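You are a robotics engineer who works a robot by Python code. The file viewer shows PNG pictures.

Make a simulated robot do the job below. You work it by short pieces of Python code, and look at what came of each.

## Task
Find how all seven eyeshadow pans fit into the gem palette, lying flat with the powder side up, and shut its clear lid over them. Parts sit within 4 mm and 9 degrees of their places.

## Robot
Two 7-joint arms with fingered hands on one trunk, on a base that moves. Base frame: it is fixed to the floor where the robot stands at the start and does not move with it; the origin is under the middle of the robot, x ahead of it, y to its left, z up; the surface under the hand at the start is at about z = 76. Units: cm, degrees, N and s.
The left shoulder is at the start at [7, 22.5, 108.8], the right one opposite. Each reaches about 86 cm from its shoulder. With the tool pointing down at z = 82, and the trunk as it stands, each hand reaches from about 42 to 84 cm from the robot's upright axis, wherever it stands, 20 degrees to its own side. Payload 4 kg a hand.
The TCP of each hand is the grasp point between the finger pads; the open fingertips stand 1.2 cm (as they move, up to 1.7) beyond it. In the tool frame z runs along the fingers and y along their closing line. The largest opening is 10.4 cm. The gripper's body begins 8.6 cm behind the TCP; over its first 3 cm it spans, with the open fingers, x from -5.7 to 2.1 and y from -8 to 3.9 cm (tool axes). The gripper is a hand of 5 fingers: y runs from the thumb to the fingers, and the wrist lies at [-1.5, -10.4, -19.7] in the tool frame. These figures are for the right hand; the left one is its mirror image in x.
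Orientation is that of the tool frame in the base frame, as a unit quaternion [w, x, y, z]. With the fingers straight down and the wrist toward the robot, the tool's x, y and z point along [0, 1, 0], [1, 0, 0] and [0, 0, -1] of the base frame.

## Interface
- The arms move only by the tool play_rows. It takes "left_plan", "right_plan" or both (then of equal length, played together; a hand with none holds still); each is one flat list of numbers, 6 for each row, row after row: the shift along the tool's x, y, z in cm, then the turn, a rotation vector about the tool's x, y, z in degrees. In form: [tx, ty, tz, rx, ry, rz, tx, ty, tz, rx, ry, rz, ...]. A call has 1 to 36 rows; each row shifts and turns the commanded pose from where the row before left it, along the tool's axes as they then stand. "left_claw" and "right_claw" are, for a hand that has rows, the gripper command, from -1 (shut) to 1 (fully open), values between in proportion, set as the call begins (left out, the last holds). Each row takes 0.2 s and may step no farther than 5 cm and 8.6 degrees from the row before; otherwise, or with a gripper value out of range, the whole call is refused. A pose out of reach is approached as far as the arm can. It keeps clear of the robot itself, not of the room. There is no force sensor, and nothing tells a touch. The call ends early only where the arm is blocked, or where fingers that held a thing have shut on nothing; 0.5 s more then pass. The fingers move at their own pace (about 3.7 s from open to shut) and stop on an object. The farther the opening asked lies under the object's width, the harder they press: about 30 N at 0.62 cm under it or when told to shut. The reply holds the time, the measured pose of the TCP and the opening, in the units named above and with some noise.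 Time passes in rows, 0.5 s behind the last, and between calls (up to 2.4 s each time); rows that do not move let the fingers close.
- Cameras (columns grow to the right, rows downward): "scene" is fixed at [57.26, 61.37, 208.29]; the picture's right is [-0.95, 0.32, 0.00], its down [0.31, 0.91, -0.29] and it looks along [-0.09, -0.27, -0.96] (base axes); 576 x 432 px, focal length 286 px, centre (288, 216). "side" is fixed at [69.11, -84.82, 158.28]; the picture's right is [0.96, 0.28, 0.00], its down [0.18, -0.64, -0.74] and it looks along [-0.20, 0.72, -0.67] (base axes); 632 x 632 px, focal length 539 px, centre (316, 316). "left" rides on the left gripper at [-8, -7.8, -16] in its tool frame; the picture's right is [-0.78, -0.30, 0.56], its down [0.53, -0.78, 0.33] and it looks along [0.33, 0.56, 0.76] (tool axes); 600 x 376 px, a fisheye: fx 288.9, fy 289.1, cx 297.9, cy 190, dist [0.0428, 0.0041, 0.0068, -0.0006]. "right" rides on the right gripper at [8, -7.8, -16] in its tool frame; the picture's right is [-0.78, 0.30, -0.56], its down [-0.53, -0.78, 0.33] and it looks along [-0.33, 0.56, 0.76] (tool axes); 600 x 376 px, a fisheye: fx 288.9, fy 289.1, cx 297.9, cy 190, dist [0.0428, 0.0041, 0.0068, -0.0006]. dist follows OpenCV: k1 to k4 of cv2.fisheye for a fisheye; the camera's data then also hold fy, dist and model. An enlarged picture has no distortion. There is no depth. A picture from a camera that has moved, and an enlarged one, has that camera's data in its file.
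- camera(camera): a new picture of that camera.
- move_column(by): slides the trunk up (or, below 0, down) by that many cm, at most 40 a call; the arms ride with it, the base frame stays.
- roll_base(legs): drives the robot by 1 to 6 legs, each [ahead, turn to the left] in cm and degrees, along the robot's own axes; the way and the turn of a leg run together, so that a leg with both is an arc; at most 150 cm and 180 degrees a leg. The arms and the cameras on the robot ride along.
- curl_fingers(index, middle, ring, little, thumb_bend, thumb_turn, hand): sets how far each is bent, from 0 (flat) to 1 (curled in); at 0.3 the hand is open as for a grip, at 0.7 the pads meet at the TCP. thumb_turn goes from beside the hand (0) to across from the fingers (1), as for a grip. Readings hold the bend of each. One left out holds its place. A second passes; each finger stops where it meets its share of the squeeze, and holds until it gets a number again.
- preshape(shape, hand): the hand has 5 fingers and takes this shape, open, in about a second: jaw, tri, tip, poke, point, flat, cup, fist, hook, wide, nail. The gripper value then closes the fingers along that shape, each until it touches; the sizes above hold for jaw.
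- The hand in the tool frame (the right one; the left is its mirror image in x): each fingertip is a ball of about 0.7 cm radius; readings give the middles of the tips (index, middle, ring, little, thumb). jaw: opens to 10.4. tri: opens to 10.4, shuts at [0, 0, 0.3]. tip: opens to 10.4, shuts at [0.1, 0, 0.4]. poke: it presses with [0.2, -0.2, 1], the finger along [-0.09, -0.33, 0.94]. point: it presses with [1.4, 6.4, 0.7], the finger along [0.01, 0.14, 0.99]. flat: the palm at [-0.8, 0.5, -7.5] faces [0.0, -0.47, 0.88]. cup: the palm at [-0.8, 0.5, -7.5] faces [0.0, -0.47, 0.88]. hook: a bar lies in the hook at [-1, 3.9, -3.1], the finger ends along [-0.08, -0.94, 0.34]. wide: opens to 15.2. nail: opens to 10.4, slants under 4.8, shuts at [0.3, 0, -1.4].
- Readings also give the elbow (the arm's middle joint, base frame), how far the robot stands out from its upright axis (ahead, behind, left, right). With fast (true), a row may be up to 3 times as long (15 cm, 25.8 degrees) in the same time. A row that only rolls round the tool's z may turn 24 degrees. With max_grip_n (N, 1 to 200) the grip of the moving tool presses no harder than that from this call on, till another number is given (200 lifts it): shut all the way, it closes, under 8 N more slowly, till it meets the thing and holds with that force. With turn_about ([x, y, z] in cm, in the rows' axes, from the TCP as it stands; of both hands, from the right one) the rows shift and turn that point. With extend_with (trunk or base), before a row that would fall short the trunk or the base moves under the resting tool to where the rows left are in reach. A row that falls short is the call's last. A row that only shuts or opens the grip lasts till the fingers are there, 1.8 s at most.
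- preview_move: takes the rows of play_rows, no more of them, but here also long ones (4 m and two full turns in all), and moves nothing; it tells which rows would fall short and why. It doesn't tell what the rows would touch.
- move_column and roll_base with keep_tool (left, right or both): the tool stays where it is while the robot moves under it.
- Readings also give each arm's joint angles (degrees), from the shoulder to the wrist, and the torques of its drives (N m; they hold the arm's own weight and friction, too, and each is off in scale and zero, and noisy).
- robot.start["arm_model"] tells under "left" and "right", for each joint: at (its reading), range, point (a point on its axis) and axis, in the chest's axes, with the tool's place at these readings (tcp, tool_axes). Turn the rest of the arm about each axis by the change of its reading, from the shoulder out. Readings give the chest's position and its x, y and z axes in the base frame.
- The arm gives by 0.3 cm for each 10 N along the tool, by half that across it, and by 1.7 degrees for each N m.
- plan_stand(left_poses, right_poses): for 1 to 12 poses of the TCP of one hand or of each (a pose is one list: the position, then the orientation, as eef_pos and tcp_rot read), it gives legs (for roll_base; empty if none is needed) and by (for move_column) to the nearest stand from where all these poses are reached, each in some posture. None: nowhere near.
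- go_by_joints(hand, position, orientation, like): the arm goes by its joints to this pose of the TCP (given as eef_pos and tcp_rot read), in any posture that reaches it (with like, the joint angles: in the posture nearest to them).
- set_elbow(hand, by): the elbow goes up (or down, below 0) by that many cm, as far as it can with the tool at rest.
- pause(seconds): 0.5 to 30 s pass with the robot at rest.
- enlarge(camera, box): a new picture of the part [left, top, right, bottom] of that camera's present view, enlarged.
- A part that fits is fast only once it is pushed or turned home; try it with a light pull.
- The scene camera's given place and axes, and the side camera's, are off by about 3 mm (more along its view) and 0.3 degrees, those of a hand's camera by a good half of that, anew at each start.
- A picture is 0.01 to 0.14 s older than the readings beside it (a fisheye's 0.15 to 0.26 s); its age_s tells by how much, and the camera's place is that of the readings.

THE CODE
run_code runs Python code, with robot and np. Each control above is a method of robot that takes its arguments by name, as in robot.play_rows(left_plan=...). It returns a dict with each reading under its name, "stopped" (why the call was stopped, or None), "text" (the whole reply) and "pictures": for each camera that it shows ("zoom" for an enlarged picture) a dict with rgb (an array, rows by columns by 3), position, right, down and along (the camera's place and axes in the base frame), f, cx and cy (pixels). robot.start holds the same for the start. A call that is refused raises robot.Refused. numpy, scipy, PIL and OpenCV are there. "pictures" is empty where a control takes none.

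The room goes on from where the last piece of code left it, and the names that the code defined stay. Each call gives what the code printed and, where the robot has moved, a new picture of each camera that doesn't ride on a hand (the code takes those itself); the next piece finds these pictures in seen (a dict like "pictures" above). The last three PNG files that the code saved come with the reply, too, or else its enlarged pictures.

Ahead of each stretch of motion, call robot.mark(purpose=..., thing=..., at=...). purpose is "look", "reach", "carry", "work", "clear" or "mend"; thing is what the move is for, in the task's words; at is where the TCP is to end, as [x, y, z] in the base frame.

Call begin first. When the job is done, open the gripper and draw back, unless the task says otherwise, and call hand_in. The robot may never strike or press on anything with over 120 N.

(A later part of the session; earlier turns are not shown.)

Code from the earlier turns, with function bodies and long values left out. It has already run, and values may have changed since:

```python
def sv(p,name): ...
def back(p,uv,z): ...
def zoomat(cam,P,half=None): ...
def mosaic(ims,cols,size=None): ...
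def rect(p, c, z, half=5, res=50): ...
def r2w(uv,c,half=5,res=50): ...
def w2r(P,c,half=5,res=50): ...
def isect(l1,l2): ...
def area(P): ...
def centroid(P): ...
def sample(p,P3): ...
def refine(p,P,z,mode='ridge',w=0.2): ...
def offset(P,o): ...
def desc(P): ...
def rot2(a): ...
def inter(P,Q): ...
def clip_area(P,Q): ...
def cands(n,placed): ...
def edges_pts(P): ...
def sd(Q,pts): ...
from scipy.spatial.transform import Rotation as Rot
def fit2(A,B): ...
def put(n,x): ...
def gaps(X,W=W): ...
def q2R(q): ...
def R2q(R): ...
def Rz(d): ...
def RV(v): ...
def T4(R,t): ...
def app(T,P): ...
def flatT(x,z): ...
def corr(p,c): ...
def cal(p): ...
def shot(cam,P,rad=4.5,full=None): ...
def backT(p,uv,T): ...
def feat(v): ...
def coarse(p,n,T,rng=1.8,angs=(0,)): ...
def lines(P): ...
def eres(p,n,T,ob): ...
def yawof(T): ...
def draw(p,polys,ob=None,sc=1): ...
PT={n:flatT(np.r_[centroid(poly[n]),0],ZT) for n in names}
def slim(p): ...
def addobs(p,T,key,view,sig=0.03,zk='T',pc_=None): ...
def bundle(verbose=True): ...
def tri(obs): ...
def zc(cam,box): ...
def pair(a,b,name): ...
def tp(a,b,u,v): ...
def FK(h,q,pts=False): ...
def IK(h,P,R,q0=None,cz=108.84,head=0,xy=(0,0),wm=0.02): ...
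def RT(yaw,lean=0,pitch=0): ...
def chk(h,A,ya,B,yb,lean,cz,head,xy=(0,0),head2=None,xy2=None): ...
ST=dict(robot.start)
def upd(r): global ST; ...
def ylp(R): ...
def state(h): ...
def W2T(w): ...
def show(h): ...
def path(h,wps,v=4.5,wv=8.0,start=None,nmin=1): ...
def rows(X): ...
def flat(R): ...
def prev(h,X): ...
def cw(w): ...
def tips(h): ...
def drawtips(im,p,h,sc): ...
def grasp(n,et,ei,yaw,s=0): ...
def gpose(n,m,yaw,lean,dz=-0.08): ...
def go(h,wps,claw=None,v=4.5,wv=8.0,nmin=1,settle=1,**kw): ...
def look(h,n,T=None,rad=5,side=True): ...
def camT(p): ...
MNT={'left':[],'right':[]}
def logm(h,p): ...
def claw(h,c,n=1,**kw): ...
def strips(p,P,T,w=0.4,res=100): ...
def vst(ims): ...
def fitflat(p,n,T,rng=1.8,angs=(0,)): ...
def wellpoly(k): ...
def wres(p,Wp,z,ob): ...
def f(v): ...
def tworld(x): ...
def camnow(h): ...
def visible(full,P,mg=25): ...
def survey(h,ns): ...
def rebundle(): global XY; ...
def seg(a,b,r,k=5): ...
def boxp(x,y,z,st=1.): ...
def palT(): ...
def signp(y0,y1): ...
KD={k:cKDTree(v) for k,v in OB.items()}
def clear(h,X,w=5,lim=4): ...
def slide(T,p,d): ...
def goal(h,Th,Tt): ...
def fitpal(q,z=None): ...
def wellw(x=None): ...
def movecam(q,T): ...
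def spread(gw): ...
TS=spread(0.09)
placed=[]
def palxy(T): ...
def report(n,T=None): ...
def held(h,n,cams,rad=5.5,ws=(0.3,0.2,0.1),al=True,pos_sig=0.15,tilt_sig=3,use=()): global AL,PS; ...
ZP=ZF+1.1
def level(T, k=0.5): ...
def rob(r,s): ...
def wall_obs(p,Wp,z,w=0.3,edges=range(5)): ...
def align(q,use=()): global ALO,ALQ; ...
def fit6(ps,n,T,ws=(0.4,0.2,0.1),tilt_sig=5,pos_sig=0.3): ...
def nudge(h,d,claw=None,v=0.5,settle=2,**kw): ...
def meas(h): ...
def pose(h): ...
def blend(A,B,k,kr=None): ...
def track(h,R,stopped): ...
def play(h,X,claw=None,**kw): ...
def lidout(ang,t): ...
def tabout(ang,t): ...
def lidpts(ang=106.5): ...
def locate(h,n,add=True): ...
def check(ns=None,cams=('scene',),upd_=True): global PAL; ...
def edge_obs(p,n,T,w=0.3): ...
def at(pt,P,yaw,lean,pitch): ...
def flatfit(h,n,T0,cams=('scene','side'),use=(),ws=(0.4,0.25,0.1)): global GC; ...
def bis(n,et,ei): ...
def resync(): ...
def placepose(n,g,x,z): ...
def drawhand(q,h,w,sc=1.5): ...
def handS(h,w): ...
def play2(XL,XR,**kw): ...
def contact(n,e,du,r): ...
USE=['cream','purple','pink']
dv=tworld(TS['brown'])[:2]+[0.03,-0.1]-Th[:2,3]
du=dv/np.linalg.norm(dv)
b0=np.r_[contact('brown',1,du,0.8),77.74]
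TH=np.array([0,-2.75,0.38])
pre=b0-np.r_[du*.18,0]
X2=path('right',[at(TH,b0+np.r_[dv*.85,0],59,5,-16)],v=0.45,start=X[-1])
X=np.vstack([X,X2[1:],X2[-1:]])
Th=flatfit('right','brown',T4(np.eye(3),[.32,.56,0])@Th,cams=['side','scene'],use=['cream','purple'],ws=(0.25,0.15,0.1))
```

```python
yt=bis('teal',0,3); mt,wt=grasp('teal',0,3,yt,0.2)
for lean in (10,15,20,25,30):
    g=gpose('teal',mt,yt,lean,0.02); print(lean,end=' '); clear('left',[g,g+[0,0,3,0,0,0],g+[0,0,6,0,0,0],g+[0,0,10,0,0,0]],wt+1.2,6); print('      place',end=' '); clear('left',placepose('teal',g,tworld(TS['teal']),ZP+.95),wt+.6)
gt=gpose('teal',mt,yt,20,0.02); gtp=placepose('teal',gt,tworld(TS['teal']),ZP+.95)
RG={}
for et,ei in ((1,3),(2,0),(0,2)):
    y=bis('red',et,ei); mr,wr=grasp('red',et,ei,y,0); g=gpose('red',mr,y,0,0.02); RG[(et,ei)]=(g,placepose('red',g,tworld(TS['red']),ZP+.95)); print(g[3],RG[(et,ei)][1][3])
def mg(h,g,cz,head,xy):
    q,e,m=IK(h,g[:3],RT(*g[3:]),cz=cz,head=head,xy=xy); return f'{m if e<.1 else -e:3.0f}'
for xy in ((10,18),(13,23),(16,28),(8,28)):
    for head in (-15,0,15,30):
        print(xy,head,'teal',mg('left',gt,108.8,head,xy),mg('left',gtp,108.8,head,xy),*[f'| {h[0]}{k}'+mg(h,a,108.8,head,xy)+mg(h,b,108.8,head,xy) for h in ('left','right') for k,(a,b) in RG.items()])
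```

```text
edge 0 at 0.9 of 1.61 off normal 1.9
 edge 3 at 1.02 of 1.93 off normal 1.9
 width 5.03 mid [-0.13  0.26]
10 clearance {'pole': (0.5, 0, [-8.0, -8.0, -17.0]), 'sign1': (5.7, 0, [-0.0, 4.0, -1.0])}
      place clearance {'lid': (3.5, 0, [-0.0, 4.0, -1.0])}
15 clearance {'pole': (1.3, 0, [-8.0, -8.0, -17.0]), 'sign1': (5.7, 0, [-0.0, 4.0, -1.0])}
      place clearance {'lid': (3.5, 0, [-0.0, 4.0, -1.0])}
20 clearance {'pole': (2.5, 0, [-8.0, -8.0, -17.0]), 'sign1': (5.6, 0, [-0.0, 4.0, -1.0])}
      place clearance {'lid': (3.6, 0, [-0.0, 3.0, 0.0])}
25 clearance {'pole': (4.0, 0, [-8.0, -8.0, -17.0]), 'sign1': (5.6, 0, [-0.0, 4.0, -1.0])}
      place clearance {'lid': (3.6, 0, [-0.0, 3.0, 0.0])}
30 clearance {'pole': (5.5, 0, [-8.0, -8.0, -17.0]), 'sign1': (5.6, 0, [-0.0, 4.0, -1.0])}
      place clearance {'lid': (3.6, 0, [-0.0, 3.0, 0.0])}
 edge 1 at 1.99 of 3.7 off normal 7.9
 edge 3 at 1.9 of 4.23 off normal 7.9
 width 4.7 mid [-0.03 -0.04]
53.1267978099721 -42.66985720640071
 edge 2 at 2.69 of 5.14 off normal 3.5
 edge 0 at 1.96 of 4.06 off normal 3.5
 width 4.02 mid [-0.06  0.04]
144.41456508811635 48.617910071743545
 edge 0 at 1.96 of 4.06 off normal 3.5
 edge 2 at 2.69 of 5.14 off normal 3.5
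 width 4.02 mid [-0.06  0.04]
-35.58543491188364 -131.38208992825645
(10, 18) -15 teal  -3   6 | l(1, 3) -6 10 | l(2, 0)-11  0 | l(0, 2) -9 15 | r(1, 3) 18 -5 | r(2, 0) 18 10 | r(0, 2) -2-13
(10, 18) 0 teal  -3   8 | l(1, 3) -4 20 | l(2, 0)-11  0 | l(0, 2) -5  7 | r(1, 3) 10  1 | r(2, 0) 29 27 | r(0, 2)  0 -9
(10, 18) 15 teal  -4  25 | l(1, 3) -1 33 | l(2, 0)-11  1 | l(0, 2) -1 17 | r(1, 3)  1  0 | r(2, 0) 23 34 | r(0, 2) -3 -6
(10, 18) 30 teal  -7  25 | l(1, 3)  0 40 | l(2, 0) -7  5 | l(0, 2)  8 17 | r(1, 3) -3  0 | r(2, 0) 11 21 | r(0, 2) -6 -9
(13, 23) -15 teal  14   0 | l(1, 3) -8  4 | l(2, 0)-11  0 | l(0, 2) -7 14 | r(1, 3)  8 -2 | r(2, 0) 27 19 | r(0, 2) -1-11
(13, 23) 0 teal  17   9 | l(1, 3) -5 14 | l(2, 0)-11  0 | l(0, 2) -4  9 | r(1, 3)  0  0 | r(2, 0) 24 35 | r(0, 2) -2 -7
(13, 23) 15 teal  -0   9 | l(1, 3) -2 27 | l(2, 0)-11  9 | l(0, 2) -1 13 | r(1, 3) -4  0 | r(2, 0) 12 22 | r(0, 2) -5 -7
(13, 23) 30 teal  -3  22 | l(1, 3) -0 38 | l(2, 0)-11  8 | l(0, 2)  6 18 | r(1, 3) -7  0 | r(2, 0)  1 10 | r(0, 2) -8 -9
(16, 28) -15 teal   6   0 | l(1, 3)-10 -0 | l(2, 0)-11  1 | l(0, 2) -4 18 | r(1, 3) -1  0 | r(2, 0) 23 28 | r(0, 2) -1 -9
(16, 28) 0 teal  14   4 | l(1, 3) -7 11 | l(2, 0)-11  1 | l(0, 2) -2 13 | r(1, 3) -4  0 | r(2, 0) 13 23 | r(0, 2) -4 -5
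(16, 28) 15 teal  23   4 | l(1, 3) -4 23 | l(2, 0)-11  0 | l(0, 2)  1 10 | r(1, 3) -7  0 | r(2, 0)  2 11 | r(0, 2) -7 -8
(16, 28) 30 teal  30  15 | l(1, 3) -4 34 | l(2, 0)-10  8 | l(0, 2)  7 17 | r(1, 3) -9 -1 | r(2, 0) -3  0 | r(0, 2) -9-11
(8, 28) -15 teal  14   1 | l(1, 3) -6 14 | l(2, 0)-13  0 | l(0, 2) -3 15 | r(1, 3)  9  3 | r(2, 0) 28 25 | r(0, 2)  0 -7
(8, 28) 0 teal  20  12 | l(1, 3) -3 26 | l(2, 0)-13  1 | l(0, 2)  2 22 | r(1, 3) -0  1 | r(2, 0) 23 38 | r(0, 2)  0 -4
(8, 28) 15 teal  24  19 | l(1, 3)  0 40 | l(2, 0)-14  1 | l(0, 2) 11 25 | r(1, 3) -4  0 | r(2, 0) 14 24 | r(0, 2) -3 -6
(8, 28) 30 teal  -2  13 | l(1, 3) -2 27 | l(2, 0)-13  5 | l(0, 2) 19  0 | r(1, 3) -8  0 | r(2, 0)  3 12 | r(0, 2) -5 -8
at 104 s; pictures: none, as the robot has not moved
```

```python
bx,by,bh=ST['robot x, y, heading']
def pre_pose(w,stand):
    p=Rz(bh-stand[2])@(np.array(w[:3])-[stand[0],stand[1],0])+[bx,by,0]; return np.r_[p,w[3]+bh-stand[2],w[4],0]
stand=(7.2,28.3,5)
wl=pre_pose([46,84,106,-15,15],stand); wr_=pre_pose([44,3,96,105,0],stand); print(wl,wr_)
s0=state('right')
XR=path('right',[s0+[-.4,-.7,.6,0,0,0],[55,31,85,75,4,-8],wr_],v=4)
XL=path('left',[wl],v=4,nmin=len(XR)-1); print(len(XL),len(XR)); clear('right',XR,4.5); r1=prev('left',XL); r2=prev('right',XR)
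gt=gpose('teal',mt,yt,23,0.02); gtp=placepose('teal',gt,tworld(TS['teal']),ZP+.95)
pq=lambda g:[float(x) for x in g[:3]]+R2q(RT(*g[3:]))
print(robot.plan_stand(left_poses=[pq(gt),pq(gtp)],right_poses=[pq(RG[(2,0)][0]),pq(RG[(2,0)][1])])['text'])
for cz in (108.8,113,117): print(cz,mg('left',gt,cz,5,stand[:2]),mg('left',gtp,cz,5,stand[:2]),mg('right',RG[(2,0)][0],cz,5,stand[:2]),mg('right',RG[(2,0)][1],cz,5,stand[:2]))
```

```text
[-23.32073548  64.06200157 106.          39.9         15.           0.        ] [ 41.79938113  15.85027672  96.         159.9          0.           0.        ]
17 17
clearance {}
every row is in reach
left fingertips at the last pose, as now bent (base frame): [[-21.1, 65.7, 105.6], [-24.9, 65.3, 110.4], [-26.3, 66.5, 110.6], [-27.2, 67.3, 111.0], [-25.5, 62.0, 105.7]]
every row is in reach
right fingertips at the last pose, as now bent (base frame): [[39.3, 16.9, 95.6], [42.4, 16.6, 100.7], [43.4, 18.0, 101.6], [43.9, 19.0, 102.2], [44.5, 15.1, 95.7]]
legs: [[0.0, 11.3], [38.24, 0.0], [0.0, -71.3]]
by: -10.0
108.8  21  19  23  34
113  19  23  26  37
117  -1  21  29  41
at 104 s; pictures: scene, side
```

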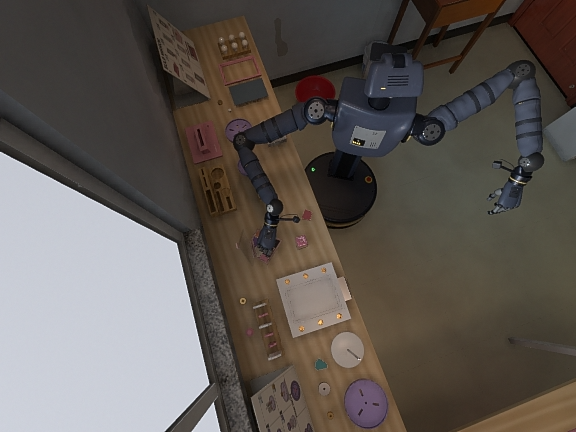

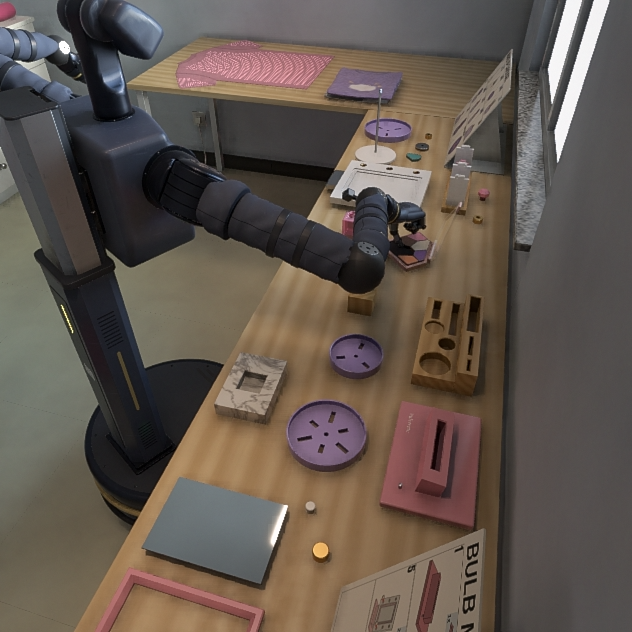

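```python
wr_=pre_pose([45,2,95,80,0],stand)
XR=path('right',[s0+[-.4,-.7,.6,0,0,0],[55,31,85,75,4,-8],wr_],v=4)
XL=path('left',[wl],v=4,nmin=len(XR)-1)
robot.mark(purpose='clear',thing='brown eyeshadow pan',at=wr_[:3].tolist())
play2(XL,XR,left_claw=cw(6.3))
check()
for n in placed+['teal','red']: report(n)
print(ST['left_elbow'],ST['right_elbow'],ST['stands out'])
```

```text
left [-23.27  64.   105.98  39.95  15.02   0.07] w 6.69 tips [-0.06, 3.82, 0.41] [-0.07, -4.06, 0.33] q [14.0, 108.0, -7.5, 80.4, 136.7, -74.3, -27.8] chest [-0.07, 0.01, 108.9] t 107.5
right [ 43.27  16.16  95.05 134.94   0.06   0.07] w 3.99 tips [-0.01, 2.76, 0.38] [0.07, -2.78, 0.26] q [69.8, 91.2, -57.8, 125.5, 121.2, -71.2, -42.1] chest [-0.07, 0.01, 108.9] t 107.5
pal scene [64.641 34.228] -1.82 [14  0  6  0 28] 66
scene cream [-0.004  0.006] -0.0 (0.031, 0.015, [28, 2, 12, 22, 13, 22], 107)
scene purple [0.002 0.001] -0.0 (0.052, 0.005, [15, 17, 10, 29, 22], 93)
scene pink [-0.005 -0.004] 0.1 (0.042, 0.004, [26, 20, 27, 30], 103)
scene orange [-0.001  0.001] -0.0 (0.049, 0.003, [22, 17, 27, 29], 95)
scene brown [-0.01  -0.007] 0.1 (0.044, 0.004, [21, 28, 8, 22, 26], 105)
cream off target [ 0.06 -0.06] 0.2 gaps {'e0-W': [0.01, 0.01], 'e1-W': [0.04, 0.1], 'e2-pink': [0.12, 0.17], 'e3-brown': [0.0, -0.01], 'e4-teal?': [0.16, 0.14], 'e5-purple': [0.06, 0.02]}
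purple off target [0.06 0.01] -0.1 gaps {'e0-teal?': [0.17, 0.18], 'e1-orange': [0.24, 0.17], 'e2-W': [0.01, 0.04], 'e3-W': [-0.0, -0.02], 'e4-cream': [0.02, 0.06]}
pink off target [ 0.08 -0.02] 0.1 gaps {'e0-brown': [-0.04, -0.03], 'e1-cream': [0.17, 0.12], 'e2-W': [-0.01, 0.01], 'e3-W': [0.12, 0.11]}
orange off target [-0.02 -0.06] 0.6 gaps {'e0-W': [0.01, 0.02], 'e1-purple': [0.17, 0.24], 'e2-teal?': [0.14, 0.17], 'e3-W': [-0.05, 0.01]}
brown off target [0.23 0.05] 0.1 gaps {'e0-W': [0.18, 0.17], 'e1-red?': [0.26, 0.27], 'e2-teal?': [0.17, 0.15], 'e3-cream': [-0.01, 0.0], 'e4-pink': [-0.03, -0.03]}
teal off target [0. 0.] 0.0 gaps {'e0-W': [0.08, 0.07], 'e1-orange': [0.17, 0.14], 'e2-purple': [0.18, 0.17], 'e3-cream': [0.14, 0.16], 'e4-brown': [0.15, 0.18], 'e5-red?': [0.1, 0.1]}
red off target [0. 0.] 0.0 gaps {'e0-brown': [0.27, 0.26], 'e1-W': [0.05, 0.04], 'e2-W': [0.04, 0.04], 'e3-teal?': [0.1, 0.1]}
[-43.41, 33.05, 118.88] [52.29, -20.78, 109.22] [49.1, 27.0, 67.8, 62.2]
at 107 s; pictures: scene, side, c.png
```

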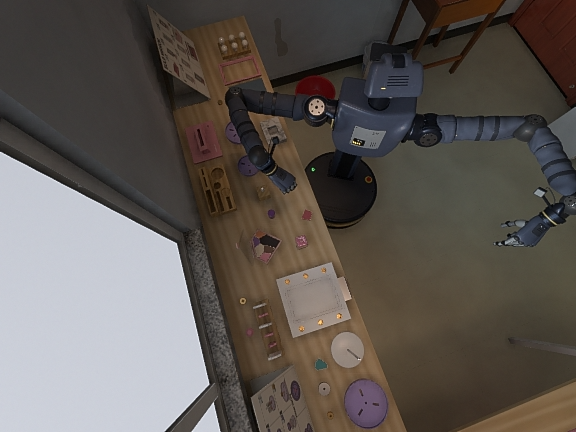

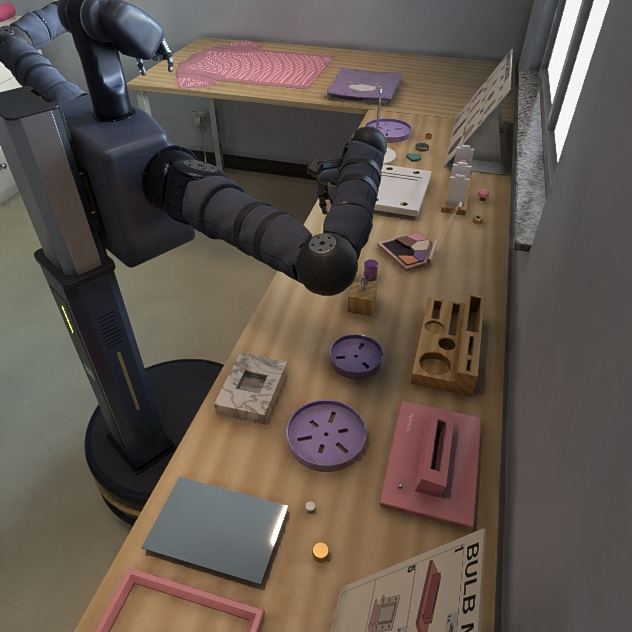

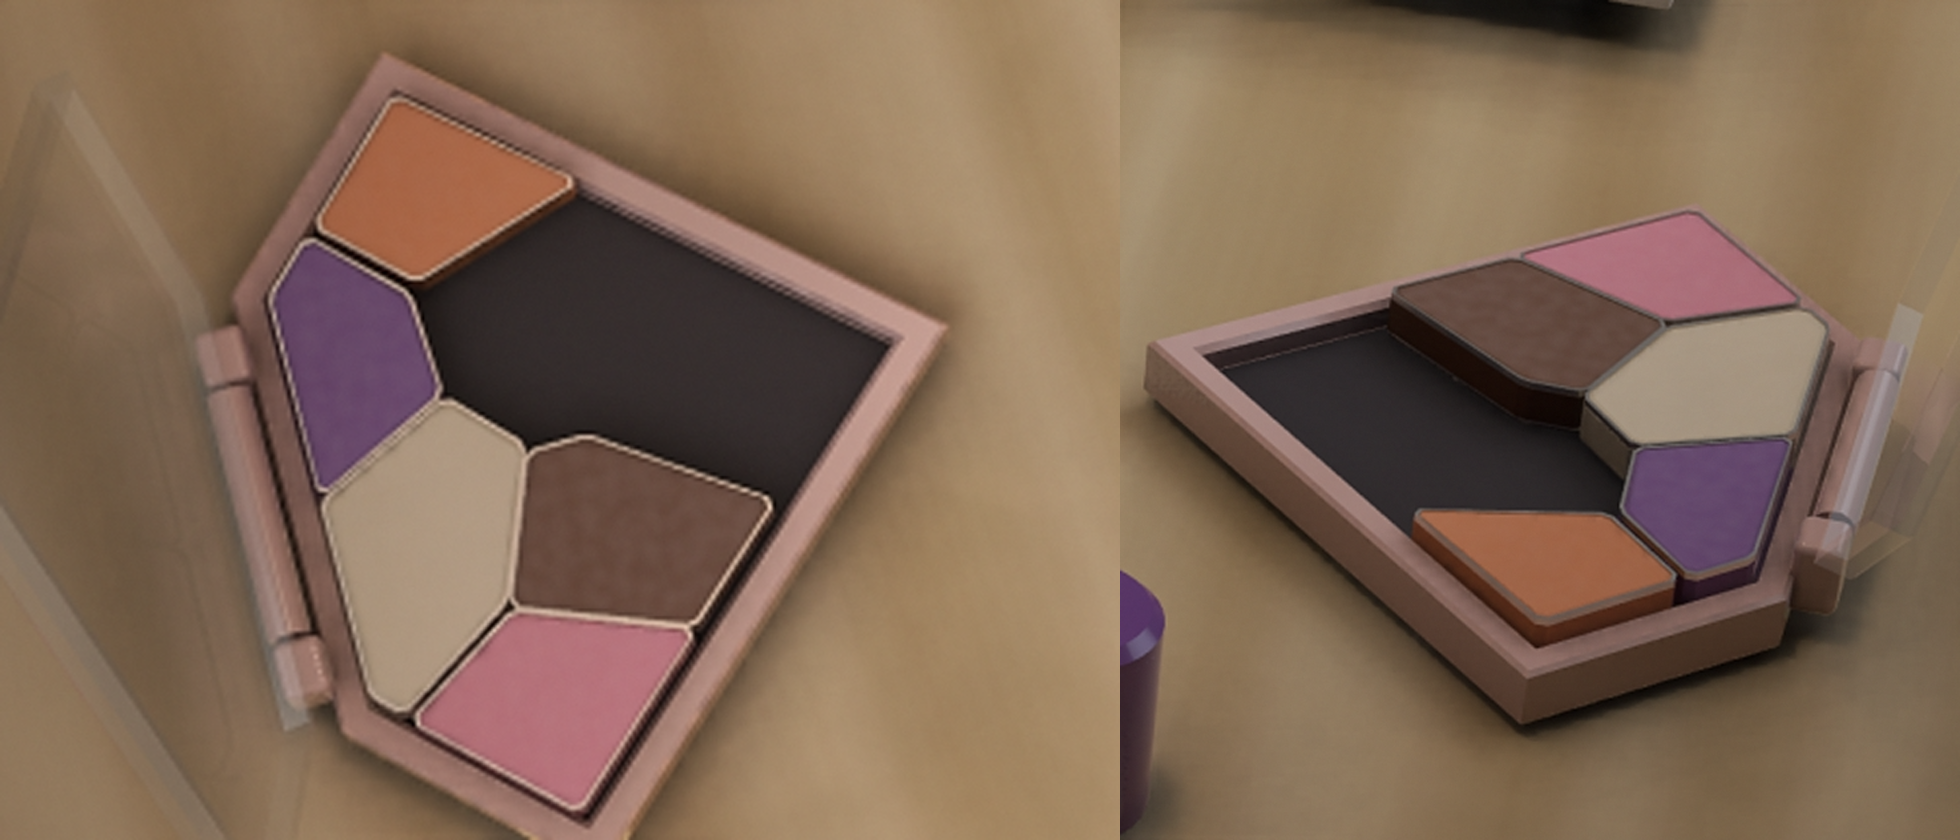

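```python
robot.mark(purpose='reach',thing='teal eyeshadow pan',at=gt[:3].tolist())
upd(robot.roll_base(legs=[[8,18],[21.5,0],[0,-73]])); resync()
T=locate('left','teal',False)
sv(robot.camera(camera='left')['pictures']['left'],'b.png')
X=path('left',[gt+[1.5,1.5,22,0,0,0],gt+[1,1,10,0,0,0],gt+[0,0,2.5,0,0,0]],v=4); clear('left',X,6.7,6); prev('left',np.vstack([X,gt])); print(ST['left_elbow'])
```

```text
[7.16, 28.53, 5.1]
left [ 46.06  84.23 105.94 -14.9   14.94   0.18] w 6.69 tips [-0.06, 3.82, 0.41] [-0.07, -4.06, 0.33] q [13.4, 107.7, -6.7, 80.3, 136.6, -74.6, -28.1] chest [7.42, 28.49, 108.71] t 113.3
right [45.57  2.52 94.83 80.13  0.13  0.22] w 3.99 tips [-0.01, 2.76, 0.38] [0.07, -2.78, 0.26] q [69.6, 91.3, -57.8, 125.5, 121.2, -71.1, -42.1] chest [7.42, 28.49, 108.71] t 113.3
left teal [ 0.076 -0.094] -0.03 (0.025, 0.004, [0, 16, 15, 13, 8, 12], 68)
clearance {'pole': (3.4, 11, [-8.0, -8.0, -17.0])}
left hand would fall short: row 6, 7, 8, 9, 10, 12 (row 6: joint 1, 5 at its end (1 is at the shoulder); short by 1.2 cm and 0.0 degrees; another posture of the arm reaches the last pose; with extend_with the robot looks for a place from which the rows are in reach)
left fingertips at the last pose, as now bent (base frame): [[56.6, 88.5, 76.8], [53.6, 92.6, 81.2], [53.9, 94.3, 81.3], [54.2, 95.6, 81.5], [49.3, 91.2, 76.9]]
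[8.94, 82.63, 118.68]
at 113 s; pictures: scene, side, b.png
```

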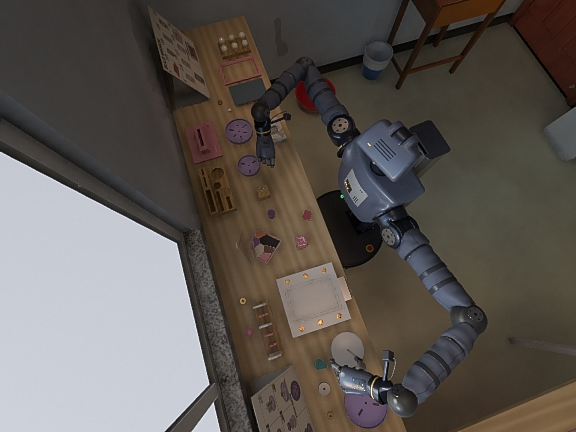

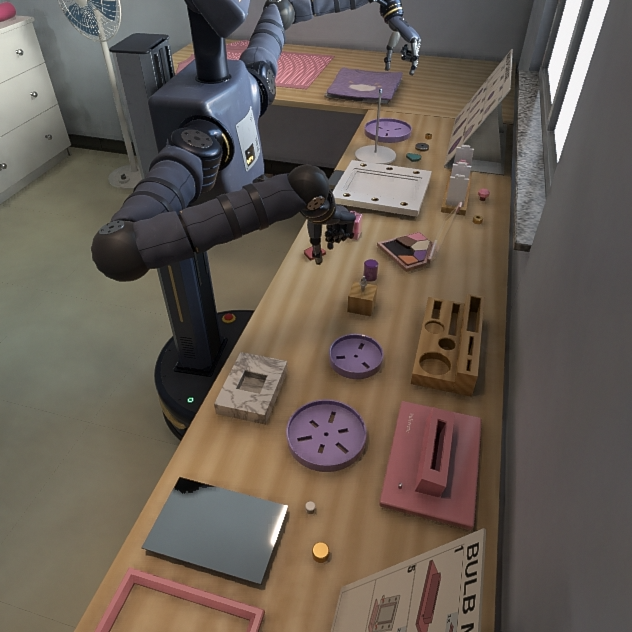

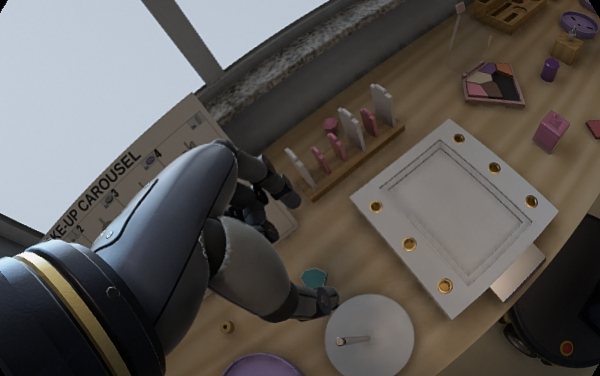

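```python
def armpts(h,q):
    p,R,ps=FK(h,q,True); A=np.array(ST['chest axes']).T; return ps@A.T+ST['chest position']
def ik_now(h,g,q0=None,wm=0.02):
    c=ST['chest position']; return IK(h,g[:3],RT(*g[3:]),q0,cz=c[2],head=ST['robot x, y, heading'][2],xy=c[:2],wm=wm)
def poled(q):
    P=armpts('left',q); L=np.linspace(P[3],P[5],30); return KD['pole'].query(L)[0].min().round(1),P[3].round(0),P[5].round(0)
for lean in (18,23):
    g_=gpose('teal',mt,yt,lean,0.02)
    for q0 in (None,ST['left_joint angles'],[40,70,-10,35,90,-80,-30],[60,70,-80,35,140,-70,-30]):
        q,e,m_=ik_now('left',g_,q0,0.002); print(lean,q.round(0),round(e,2),poled(q))
    for wps in ([g_+[0,0,22,0,0,0],g_],[g_+[0,0,20,0,-3,0],g_+[0,0,8,0,0,0],g_]):
        X=path('left',wps,v=4); clear('left',X,6.7,6); print(robot.preview_move(left_plan=flat(rows(X)))['text'].split('\n')[0])
```

```text
18 [ 37.  51.   7.  45.  74. -92. -53.] 0.0 (np.float64(4.7), array([24., 79., 94.]), array([ 46., 100.,  95.]))
18 [ 40.  63. -25.  45. 103. -80. -53.] 0.0 (np.float64(6.2), array([21., 81., 98.]), array([ 46., 100.,  95.]))
18 [ 38.  61. -18.  45.  98. -82. -53.] 0.0 (np.float64(6.0), array([21., 81., 97.]), array([ 46., 100.,  95.]))
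18 [ 62.  70. -74.  45. 133. -69. -59.] 0.0 (np.float64(6.7), array([ 21.,  83., 103.]), array([ 46., 100.,  95.]))
clearance {'pole': (2.0, 11, [-8.0, -8.0, -17.0]), 'sign1': (5.5, 11, [-0.0, 5.0, -1.0])}
left hand would fall short: row 9, 10, 11 (row 9: joint 1, 5 at its end (1 is at the shoulder); short by 3.4 cm and 0.0 degrees; another posture of the arm reaches the last pose; with extend_with the robot looks for a place from which the rows are in reach)
clearance {'pole': (2.0, 11, [-8.0, -8.0, -17.0]), 'sign1': (5.5, 11, [-0.0, 5.0, -1.0])}
left hand would fall short: row 9, 10, 11 (row 9: joint 1, 5 at its end (1 is at the shoulder); short by 3.5 cm and 0.0 degrees; another posture of the arm reaches the last pose; with extend_with the robot looks for a place from which the rows are in reach)
23 [ 44.  51.   3.  34.  74. -94. -56.] 0.0 (np.float64(4.4), array([26., 79., 95.]), array([ 46., 102.,  95.]))
23 [ 47.  59. -26.  34. 101. -86. -56.] 0.0 (np.float64(5.6), array([24., 81., 98.]), array([ 46., 102.,  95.]))
23 [ 46.  58. -22.  34.  97. -87. -56.] 0.0 (np.float64(5.5), array([24., 80., 97.]), array([ 46., 102.,  95.]))
23 [ 64.  65. -75.  34. 136. -76. -61.] 0.0 (np.float64(6.1), array([ 24.,  82., 102.]), array([ 46., 102.,  95.]))
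clearance {'pole': (3.4, 11, [-8.0, -8.0, -17.0]), 'sign1': (5.4, 11, [-0.0, 5.0, -1.0])}
left hand would fall short: row 8, 9, 10, 11 (row 8: joint 1, 5 at its end (1 is at the shoulder); short by 3.7 cm and 0.0 degrees; another posture of the arm reaches the last pose; with extend_with the robot looks for a place from which the rows are in reach)
clearance {'pole': (3.4, 11, [-8.0, -8.0, -17.0]), 'sign1': (5.4, 11, [-0.0, 5.0, -1.0])}
left hand would fall short: row 8, 9, 10, 11 (row 8: joint 1, 5 at its end (1 is at the shoulder); short by 3.7 cm and 1.0 degrees; another posture of the arm reaches the last pose; with extend_with the robot looks for a place from which the rows are in reach)
at 113 s; pictures: scene, side
```

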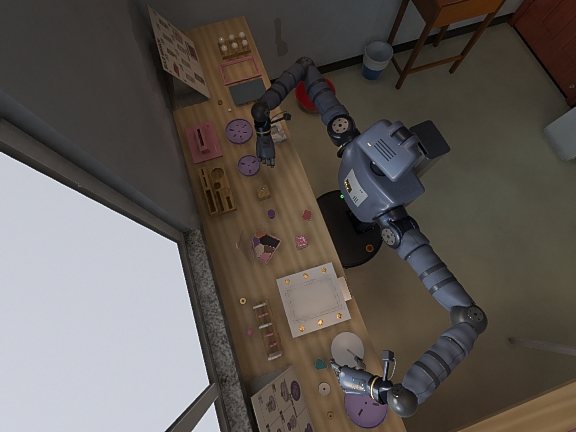

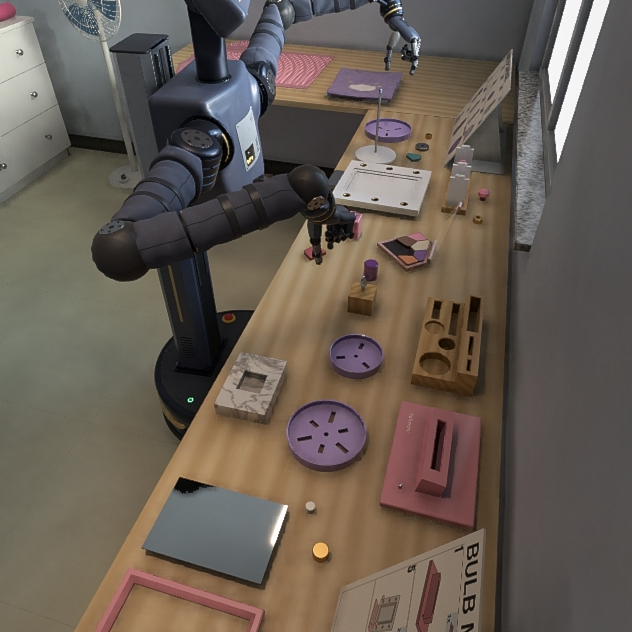

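```python
def poled2(q,xy,head,cz):
    P=FK('left',q,True)[2]@Rz(head).T+[xy[0],xy[1],cz]; return float(KD['pole'].query(np.linspace(P[3],P[5],30))[0].min().round(1))
def swivels(g,xy,head,cz):
    out=[]
    for q0 in ([20,50,10,60,70,-90,-30],[30,65,-30,60,100,-70,-30],[55,75,-75,60,135,-60,-30]):
        q,e,m_=IK('left',g[:3],RT(*g[3:]),q0,cz=cz,head=head,xy=xy,wm=0.002); out.append((poled2(q,xy,head,cz),int(m_) if e<.1 else -1))
    return out
for xy in ((9,38),(9,45),(14,38),(14,44),(18,34)):
    for head,cz in ((0,109),(0,119),(15,119),(-15,119)):
        print(xy,head,cz,swivels(gt,xy,head,cz),'place',mg('left',gtp,cz,head,xy),'red R',mg('right',RG[(2,0)][0],cz,head,xy),mg('right',RG[(2,0)][1],cz,head,xy),'red L',mg('left',RG[(1,3)][0],cz,head,xy),mg('left',RG[(1,3)][1],cz,head,xy),mg('left',RG[(0,2)][0],cz,head,xy),mg('left',RG[(0,2)][1],cz,head,xy))
```

```text
(9, 38) 0 109 [(8.0, 21), (11.3, 30), (11.3, 23)] place   8 red R  16  27 red L  -2  32  16  28
(9, 38) 0 119 [(7.9, 33), (10.5, 35), (10.9, 14)] place  17 red R  27  36 red L  -1  41  27  21
(9, 38) 15 119 [(8.1, 35), (9.8, 48), (10.4, 25)] place  12 red R  18  24 red L  -1  29  18  10
(9, 38) -15 119 [(4.7, 19), (10.5, 0), (10.6, -1)] place  17 red R  26  40 red L  -0  28  19  27
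(9, 45) 0 109 [(10.3, 24), (13.0, 51), (13.5, 28)] place   6 red R  16  24 red L  -4  36  14  26
(9, 45) 0 119 [(10.5, 39), (13.0, 43), (13.4, 19)] place  15 red R  26  33 red L  -4  35  18  23
(9, 45) 15 119 [(10.6, 39), (12.4, 57), (13.0, 37)] place   2 red R  18  23 red L  -5  18  11  -1
(9, 45) -15 119 [(8.2, 28), (12.8, 0), (13.0, 0)] place  12 red R  22  46 red L  -1  36  24  31
(14, 38) 0 109 [(8.4, 22), (11.1, 31), (11.4, 14)] place   7 red R   9  17 red L  -4  23   6  25
(14, 38) 0 119 [(7.7, 31), (11.2, 20), (11.4, 6)] place  17 red R  20  27 red L  -0  32  24   7
(14, 38) 15 119 [(8.2, 33), (10.2, 50), (11.0, 31)] place   9 red R  11  16 red L  -0  33  24  18
(14, 38) -15 119 [(4.2, 17), (10.1, 0), (10.8, 0)] place  19 red R  24  39 red L  -0  21  18  18
(14, 44) 0 109 [(10.2, 25), (13.1, 15), (13.3, 20)] place   3 red R   7  15 red L  -5  31   7  32
(14, 44) 0 119 [(10.0, 37), (13.3, 16), (13.4, 8)] place  12 red R  19  24 red L  -3  37  19  29
(14, 44) 15 119 [(10.1, 36), (12.3, 56), (13.1, 37)] place   0 red R  11  15 red L  -4  23  15   8
(14, 44) -15 119 [(8.6, 33), (12.9, 0), (12.9, 0)] place  15 red R  23  36 red L  -3  28  23  13
(18, 34) 0 109 [(6.6, 19), (9.9, 0), (9.8, 6)] place   1 red R   4  13 red L  -7  12   4  11
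(18, 34) 0 119 [(5.7, 26), (9.9, 7), (10.1, 0)] place  21 red R  16  23 red L   2  22  16   7
(18, 34) 15 119 [(6.5, 29), (8.6, 46), (9.6, 27)] place  14 red R   8  13 red L   0  33  20  18
(18, 34) -15 119 [(2.2, 13), (8.1, 1), (9.2, 0)] place  17 red R  23  34 red L   0  12  12  22
at 113 s; pictures: none, as the robot has not moved
```

```python
upd(robot.move_column(by=10,keep_tool='both'))
upd(robot.roll_base(legs=[[0,60],[11.5,0],[0,-60]])); resync()
print(ST['left_elbow'])
X=path('left',[gt+[0.5,1,22,0,-2,0],gt+[0.5,0.5,10,0,0,0],gt+[0,0,2.5,0,0,0]],v=4); clear('left',X,6.7,6); prev('left',np.vstack([X,gt]))
```

```text
[11.75, 38.68, 4.8]
left [ 51.34  94.36 105.98 -15.39  14.93   0.11] w 6.69 tips [-0.06, 3.82, 0.41] [-0.07, -4.06, 0.33] q [23.0, 103.8, -27.2, 86.4, 135.4, -63.1, -33.7] chest [12.14, 38.78, 118.52] t 122.1
right [50.19 12.65 94.94 79.67  0.03  0.34] w 3.99 tips [-0.01, 2.76, 0.38] [0.07, -2.78, 0.26] q [52.5, 91.9, -61.0, 126.1, 113.6, -56.0, -50.4] chest [12.14, 38.78, 118.52] t 122.1
[13.2, 93.84, 125.93]
clearance {'pole': (3.4, 9, [-8.0, -8.0, -17.0])}
every row is in reach
left fingertips at the last pose, as now bent (base frame): [[56.5, 88.5, 76.8], [53.5, 92.5, 81.1], [53.8, 94.3, 81.2], [54.0, 95.6, 81.5], [49.1, 91.1, 76.9]]
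at 122 s; pictures: scene, side
```

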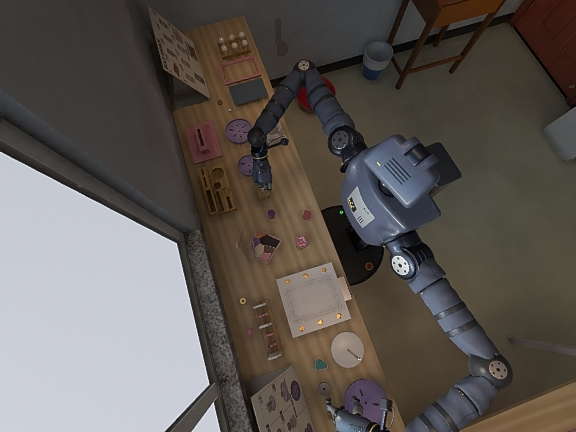

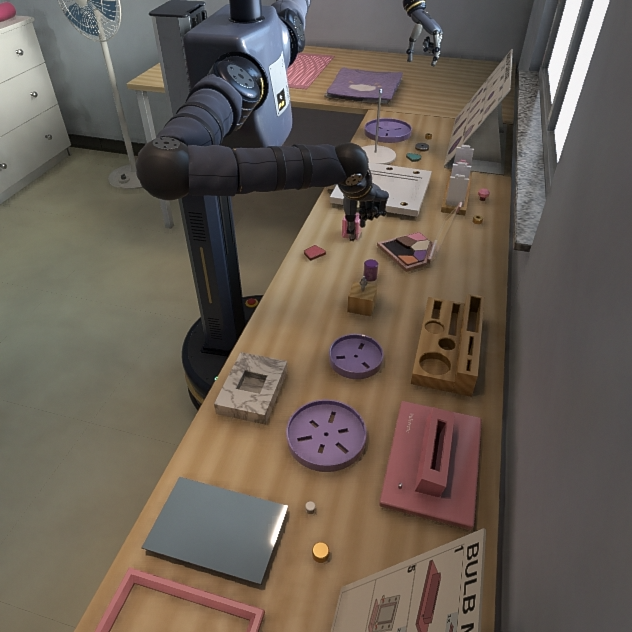

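```python
play('left',np.vstack([X,X[-1:],X[-1:]]),cw(6.2)); print(poled(ST['left_joint angles']))
T=locate('left','teal',False); p,s=look('left','teal',rad=6)
print(np.linalg.inv(pose('left'))@np.r_[p['position'],1],np.mean([M[:3,3] for M in MNT['left']],0))
Mm=T4(Rot.from_matrix([M[:3,:3] for M in MNT['left']]).mean().as_matrix(),np.mean([M[:3,3] for M in MNT['left']],0))
Tc=pose('left')@Mm; p2=dict(p); p2['position']=Tc[:3,3]; p2['right'],p2['down'],p2['along']=Tc[:3,:3].T
T2,ob,st=fitflat(cal(p2),'teal',PT['teal'],0); print('with tracked pose',T2[:2,3]-PT['teal'][:2,3],yawof(T2),st)
```

```text
left [ 53.04  89.88  79.62 -19.94  23.01   0.03] w 6.41 tips [-0.06, 3.82, 0.41] [0.0, -3.74, 0.32] q [11.0, 71.8, -26.9, 72.4, 122.3, -56.7, -47.6] chest [12.14, 38.8, 118.52] t 124.4
(np.float64(11.7), array([ 18.,  93., 108.]), array([ 46., 102.,  97.]))
left teal [ 0.041 -0.268] 0.15 (0.018, 0.004, [11, 27, 15, 13, 8, 29], 103)
[ -8.0501998   -7.77049002 -15.94115517   1.        ] [ -7.86883264  -7.79648876 -15.92072893]
with tracked pose [ 0.02971181 -0.08955249] 0.15711191618985026 (0.028, 0.005, [11, 27, 15, 13, 8, 29], 103)
at 124 s; pictures: scene, side, a.png
```

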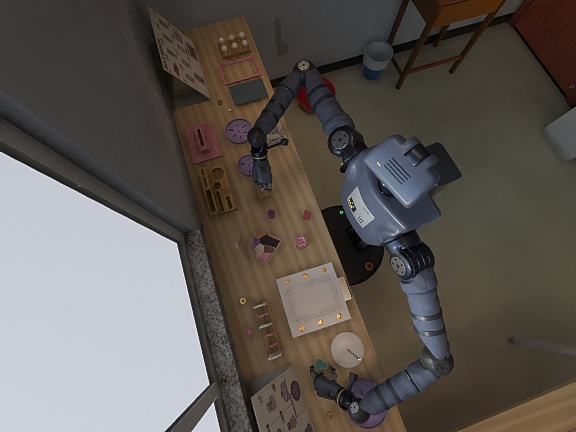

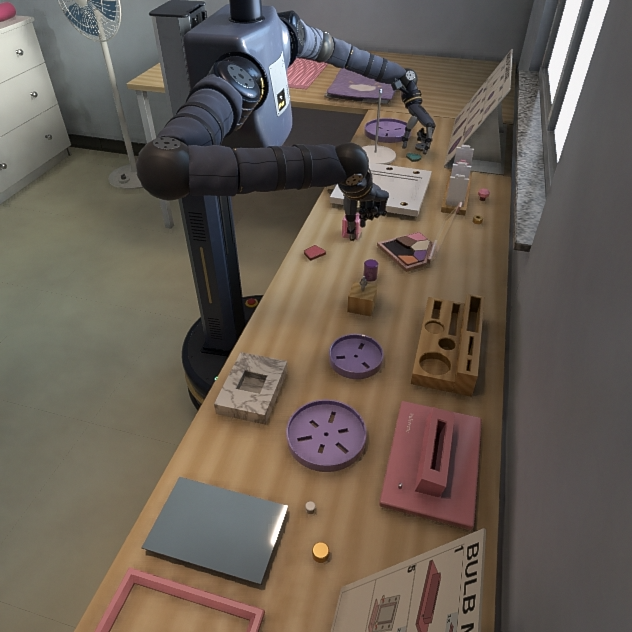

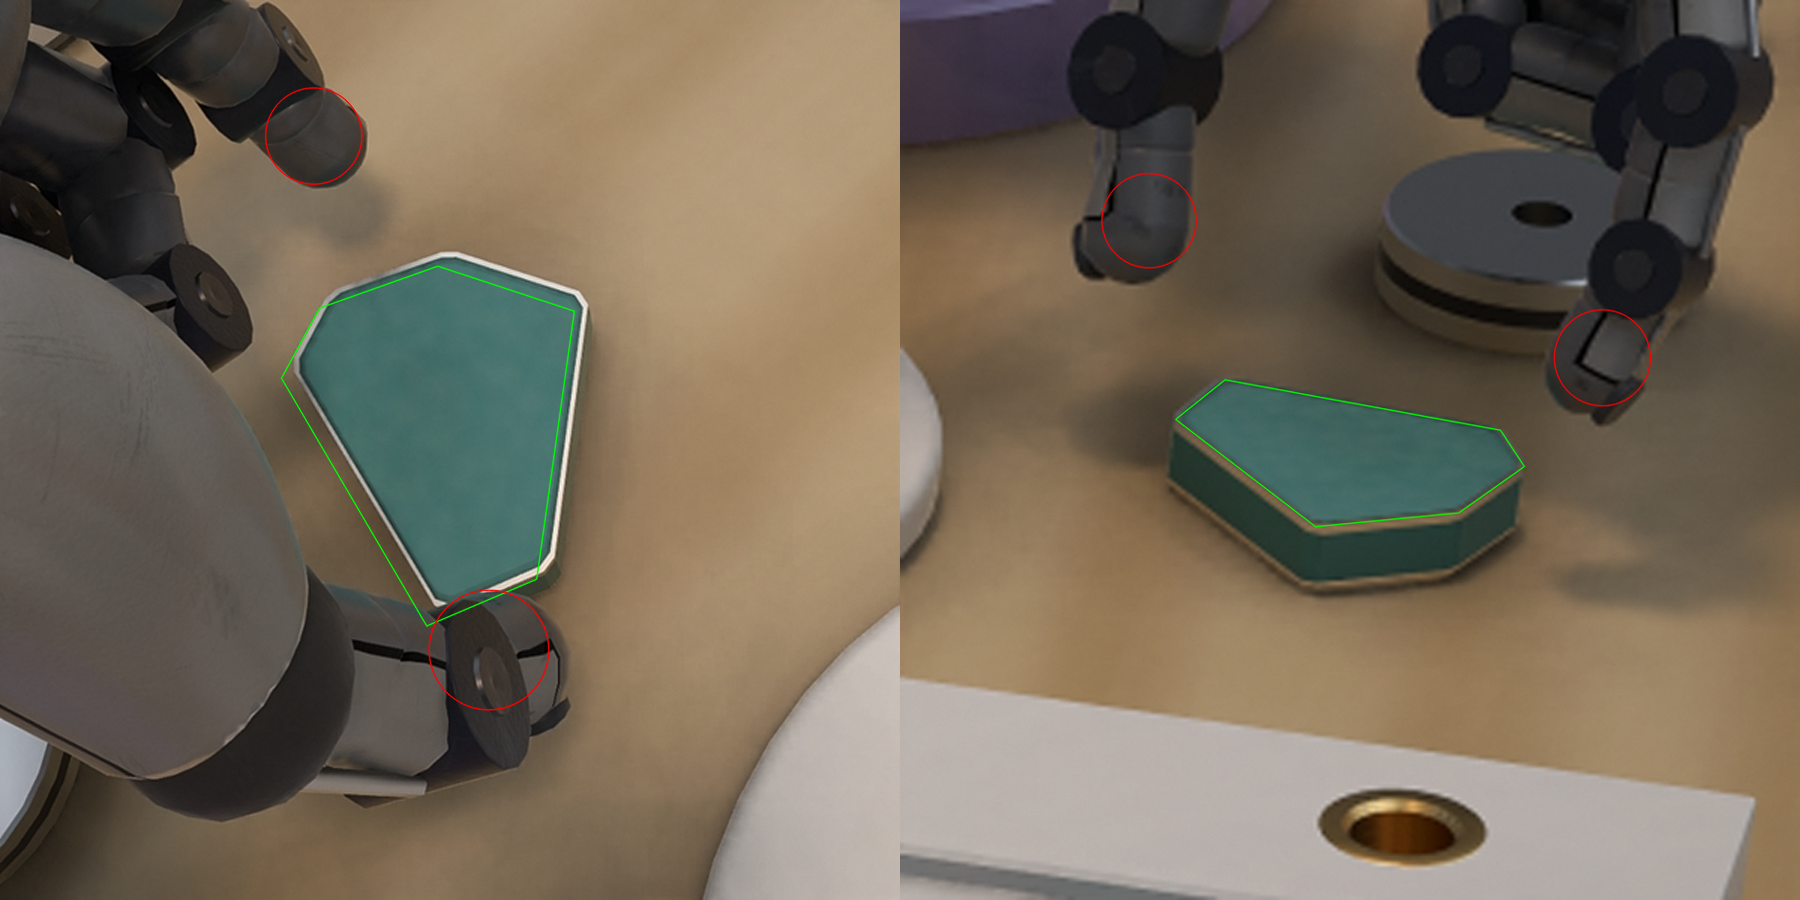

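```python
print(pose('left'), pose('right'))
print(gt, gtp)
print(KD.keys() if hasattr(KD,'keys') else type(KD))
p,s=look('left','teal',PT['teal'],6)
```

```text
[[ 0.31394323  0.9399681  -0.13378946 53.03855998]
 [ 0.8652234  -0.34126204 -0.36732641 89.87784055]
 [-0.39093238 -0.00043813 -0.9204193  79.61696495]
 [ 0.          0.          0.          1.        ]] [[-0.98380202  0.17925759 -0.00053993 50.19      ]
 [ 0.17925759  0.98378403 -0.00597525 12.65      ]
 [-0.00053993 -0.00597525 -0.999982   94.94      ]
 [ 0.          0.          0.          1.        ]]
[ 53.03639996  89.79960136  77.20241237 -19.90729013  23.           0.        ] [58.81918756 32.07545062 79.07545412 43.05881018 23.          0.        ]
dict_keys(['lid', 'cyl', 'bottle', 'wood', 'org', 'sill', 'wall', 'pole', 'sign1', 'sign2', 'plates', 'frame', 'gold', 'stand'])
at 124 s; pictures: a.png
```

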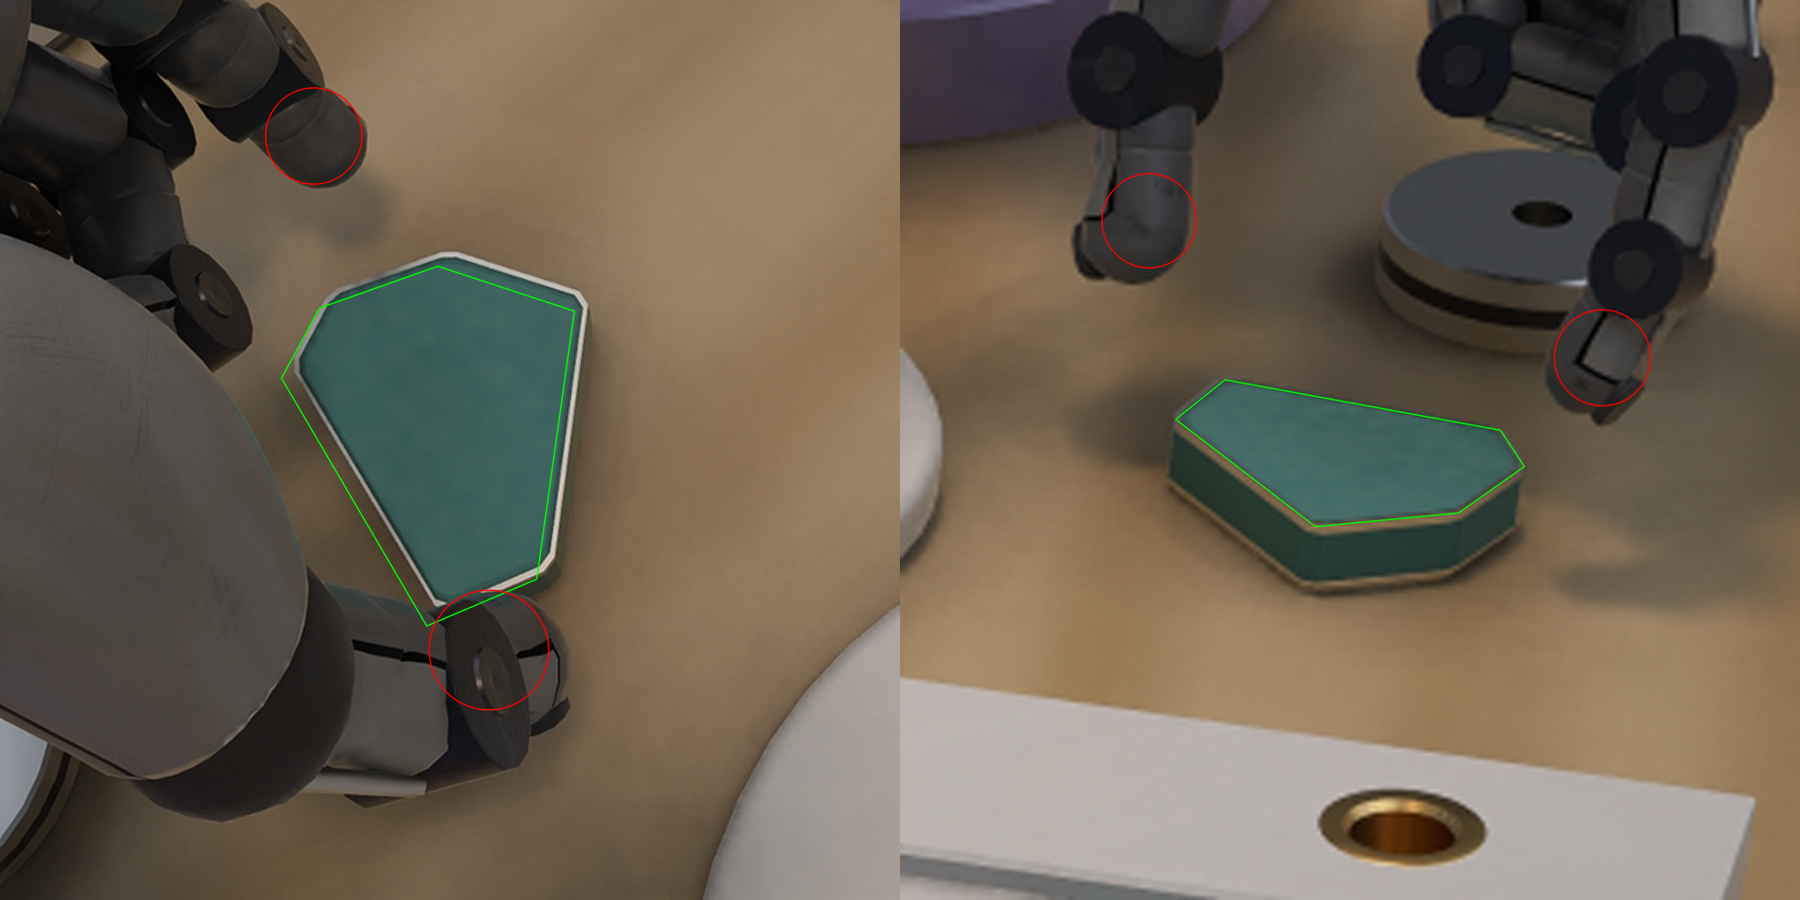

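```python
g=gt+[0.06,-0.12,0.03,0,0,0]
robot.mark(purpose='reach',thing='teal eyeshadow pan',at=g[:3].tolist())
go('left',[g],v=1.2,settle=0)
claw('left',-1,max_grip_n=8)
p,s=look('left','teal',PT['teal'],5)
Th,obs=fit6([cal(p)],'teal',PT['teal'],pos_sig=0.05); GC=np.linalg.inv(camT(cal(p)))@Th
print(Th[:3,3]-PT['teal'][:3,3], yawof(Th)-yawof(PT['teal']), np.degrees(Th[:2,2]))
```

```text
left [ 53.03  89.71  77.21 -19.95  22.98   0.  ] w 6.41 tips [-0.06, 3.82, 0.41] [-0.01, -3.9, 0.32] q [11.5, 68.7, -27.5, 69.6, 120.8, -56.5, -49.5] chest [12.13, 38.8, 118.52] t 125.7
left [ 53.03  89.71  77.21 -19.95  22.98   0.  ] w 4.38 tips [0.02, 2.66, 0.4] [-0.03, -3.25, 0.33] q [11.5, 68.7, -27.5, 69.6, 120.8, -56.5, -49.5] chest [12.14, 38.8, 118.52] t 127.4
fit teal [52.911 89.477 76.849] yaw 0.4 normal [ 3.  -2.5] d -0.041 res [('left', 0.009, [10, 27, 15, 13, 8, 29])]
[-0.08666121  0.03377332  0.01651987] 0.39740831355911194 [ 3.01361835 -2.49458005]
at 127 s; pictures: scene, side, a.png
```

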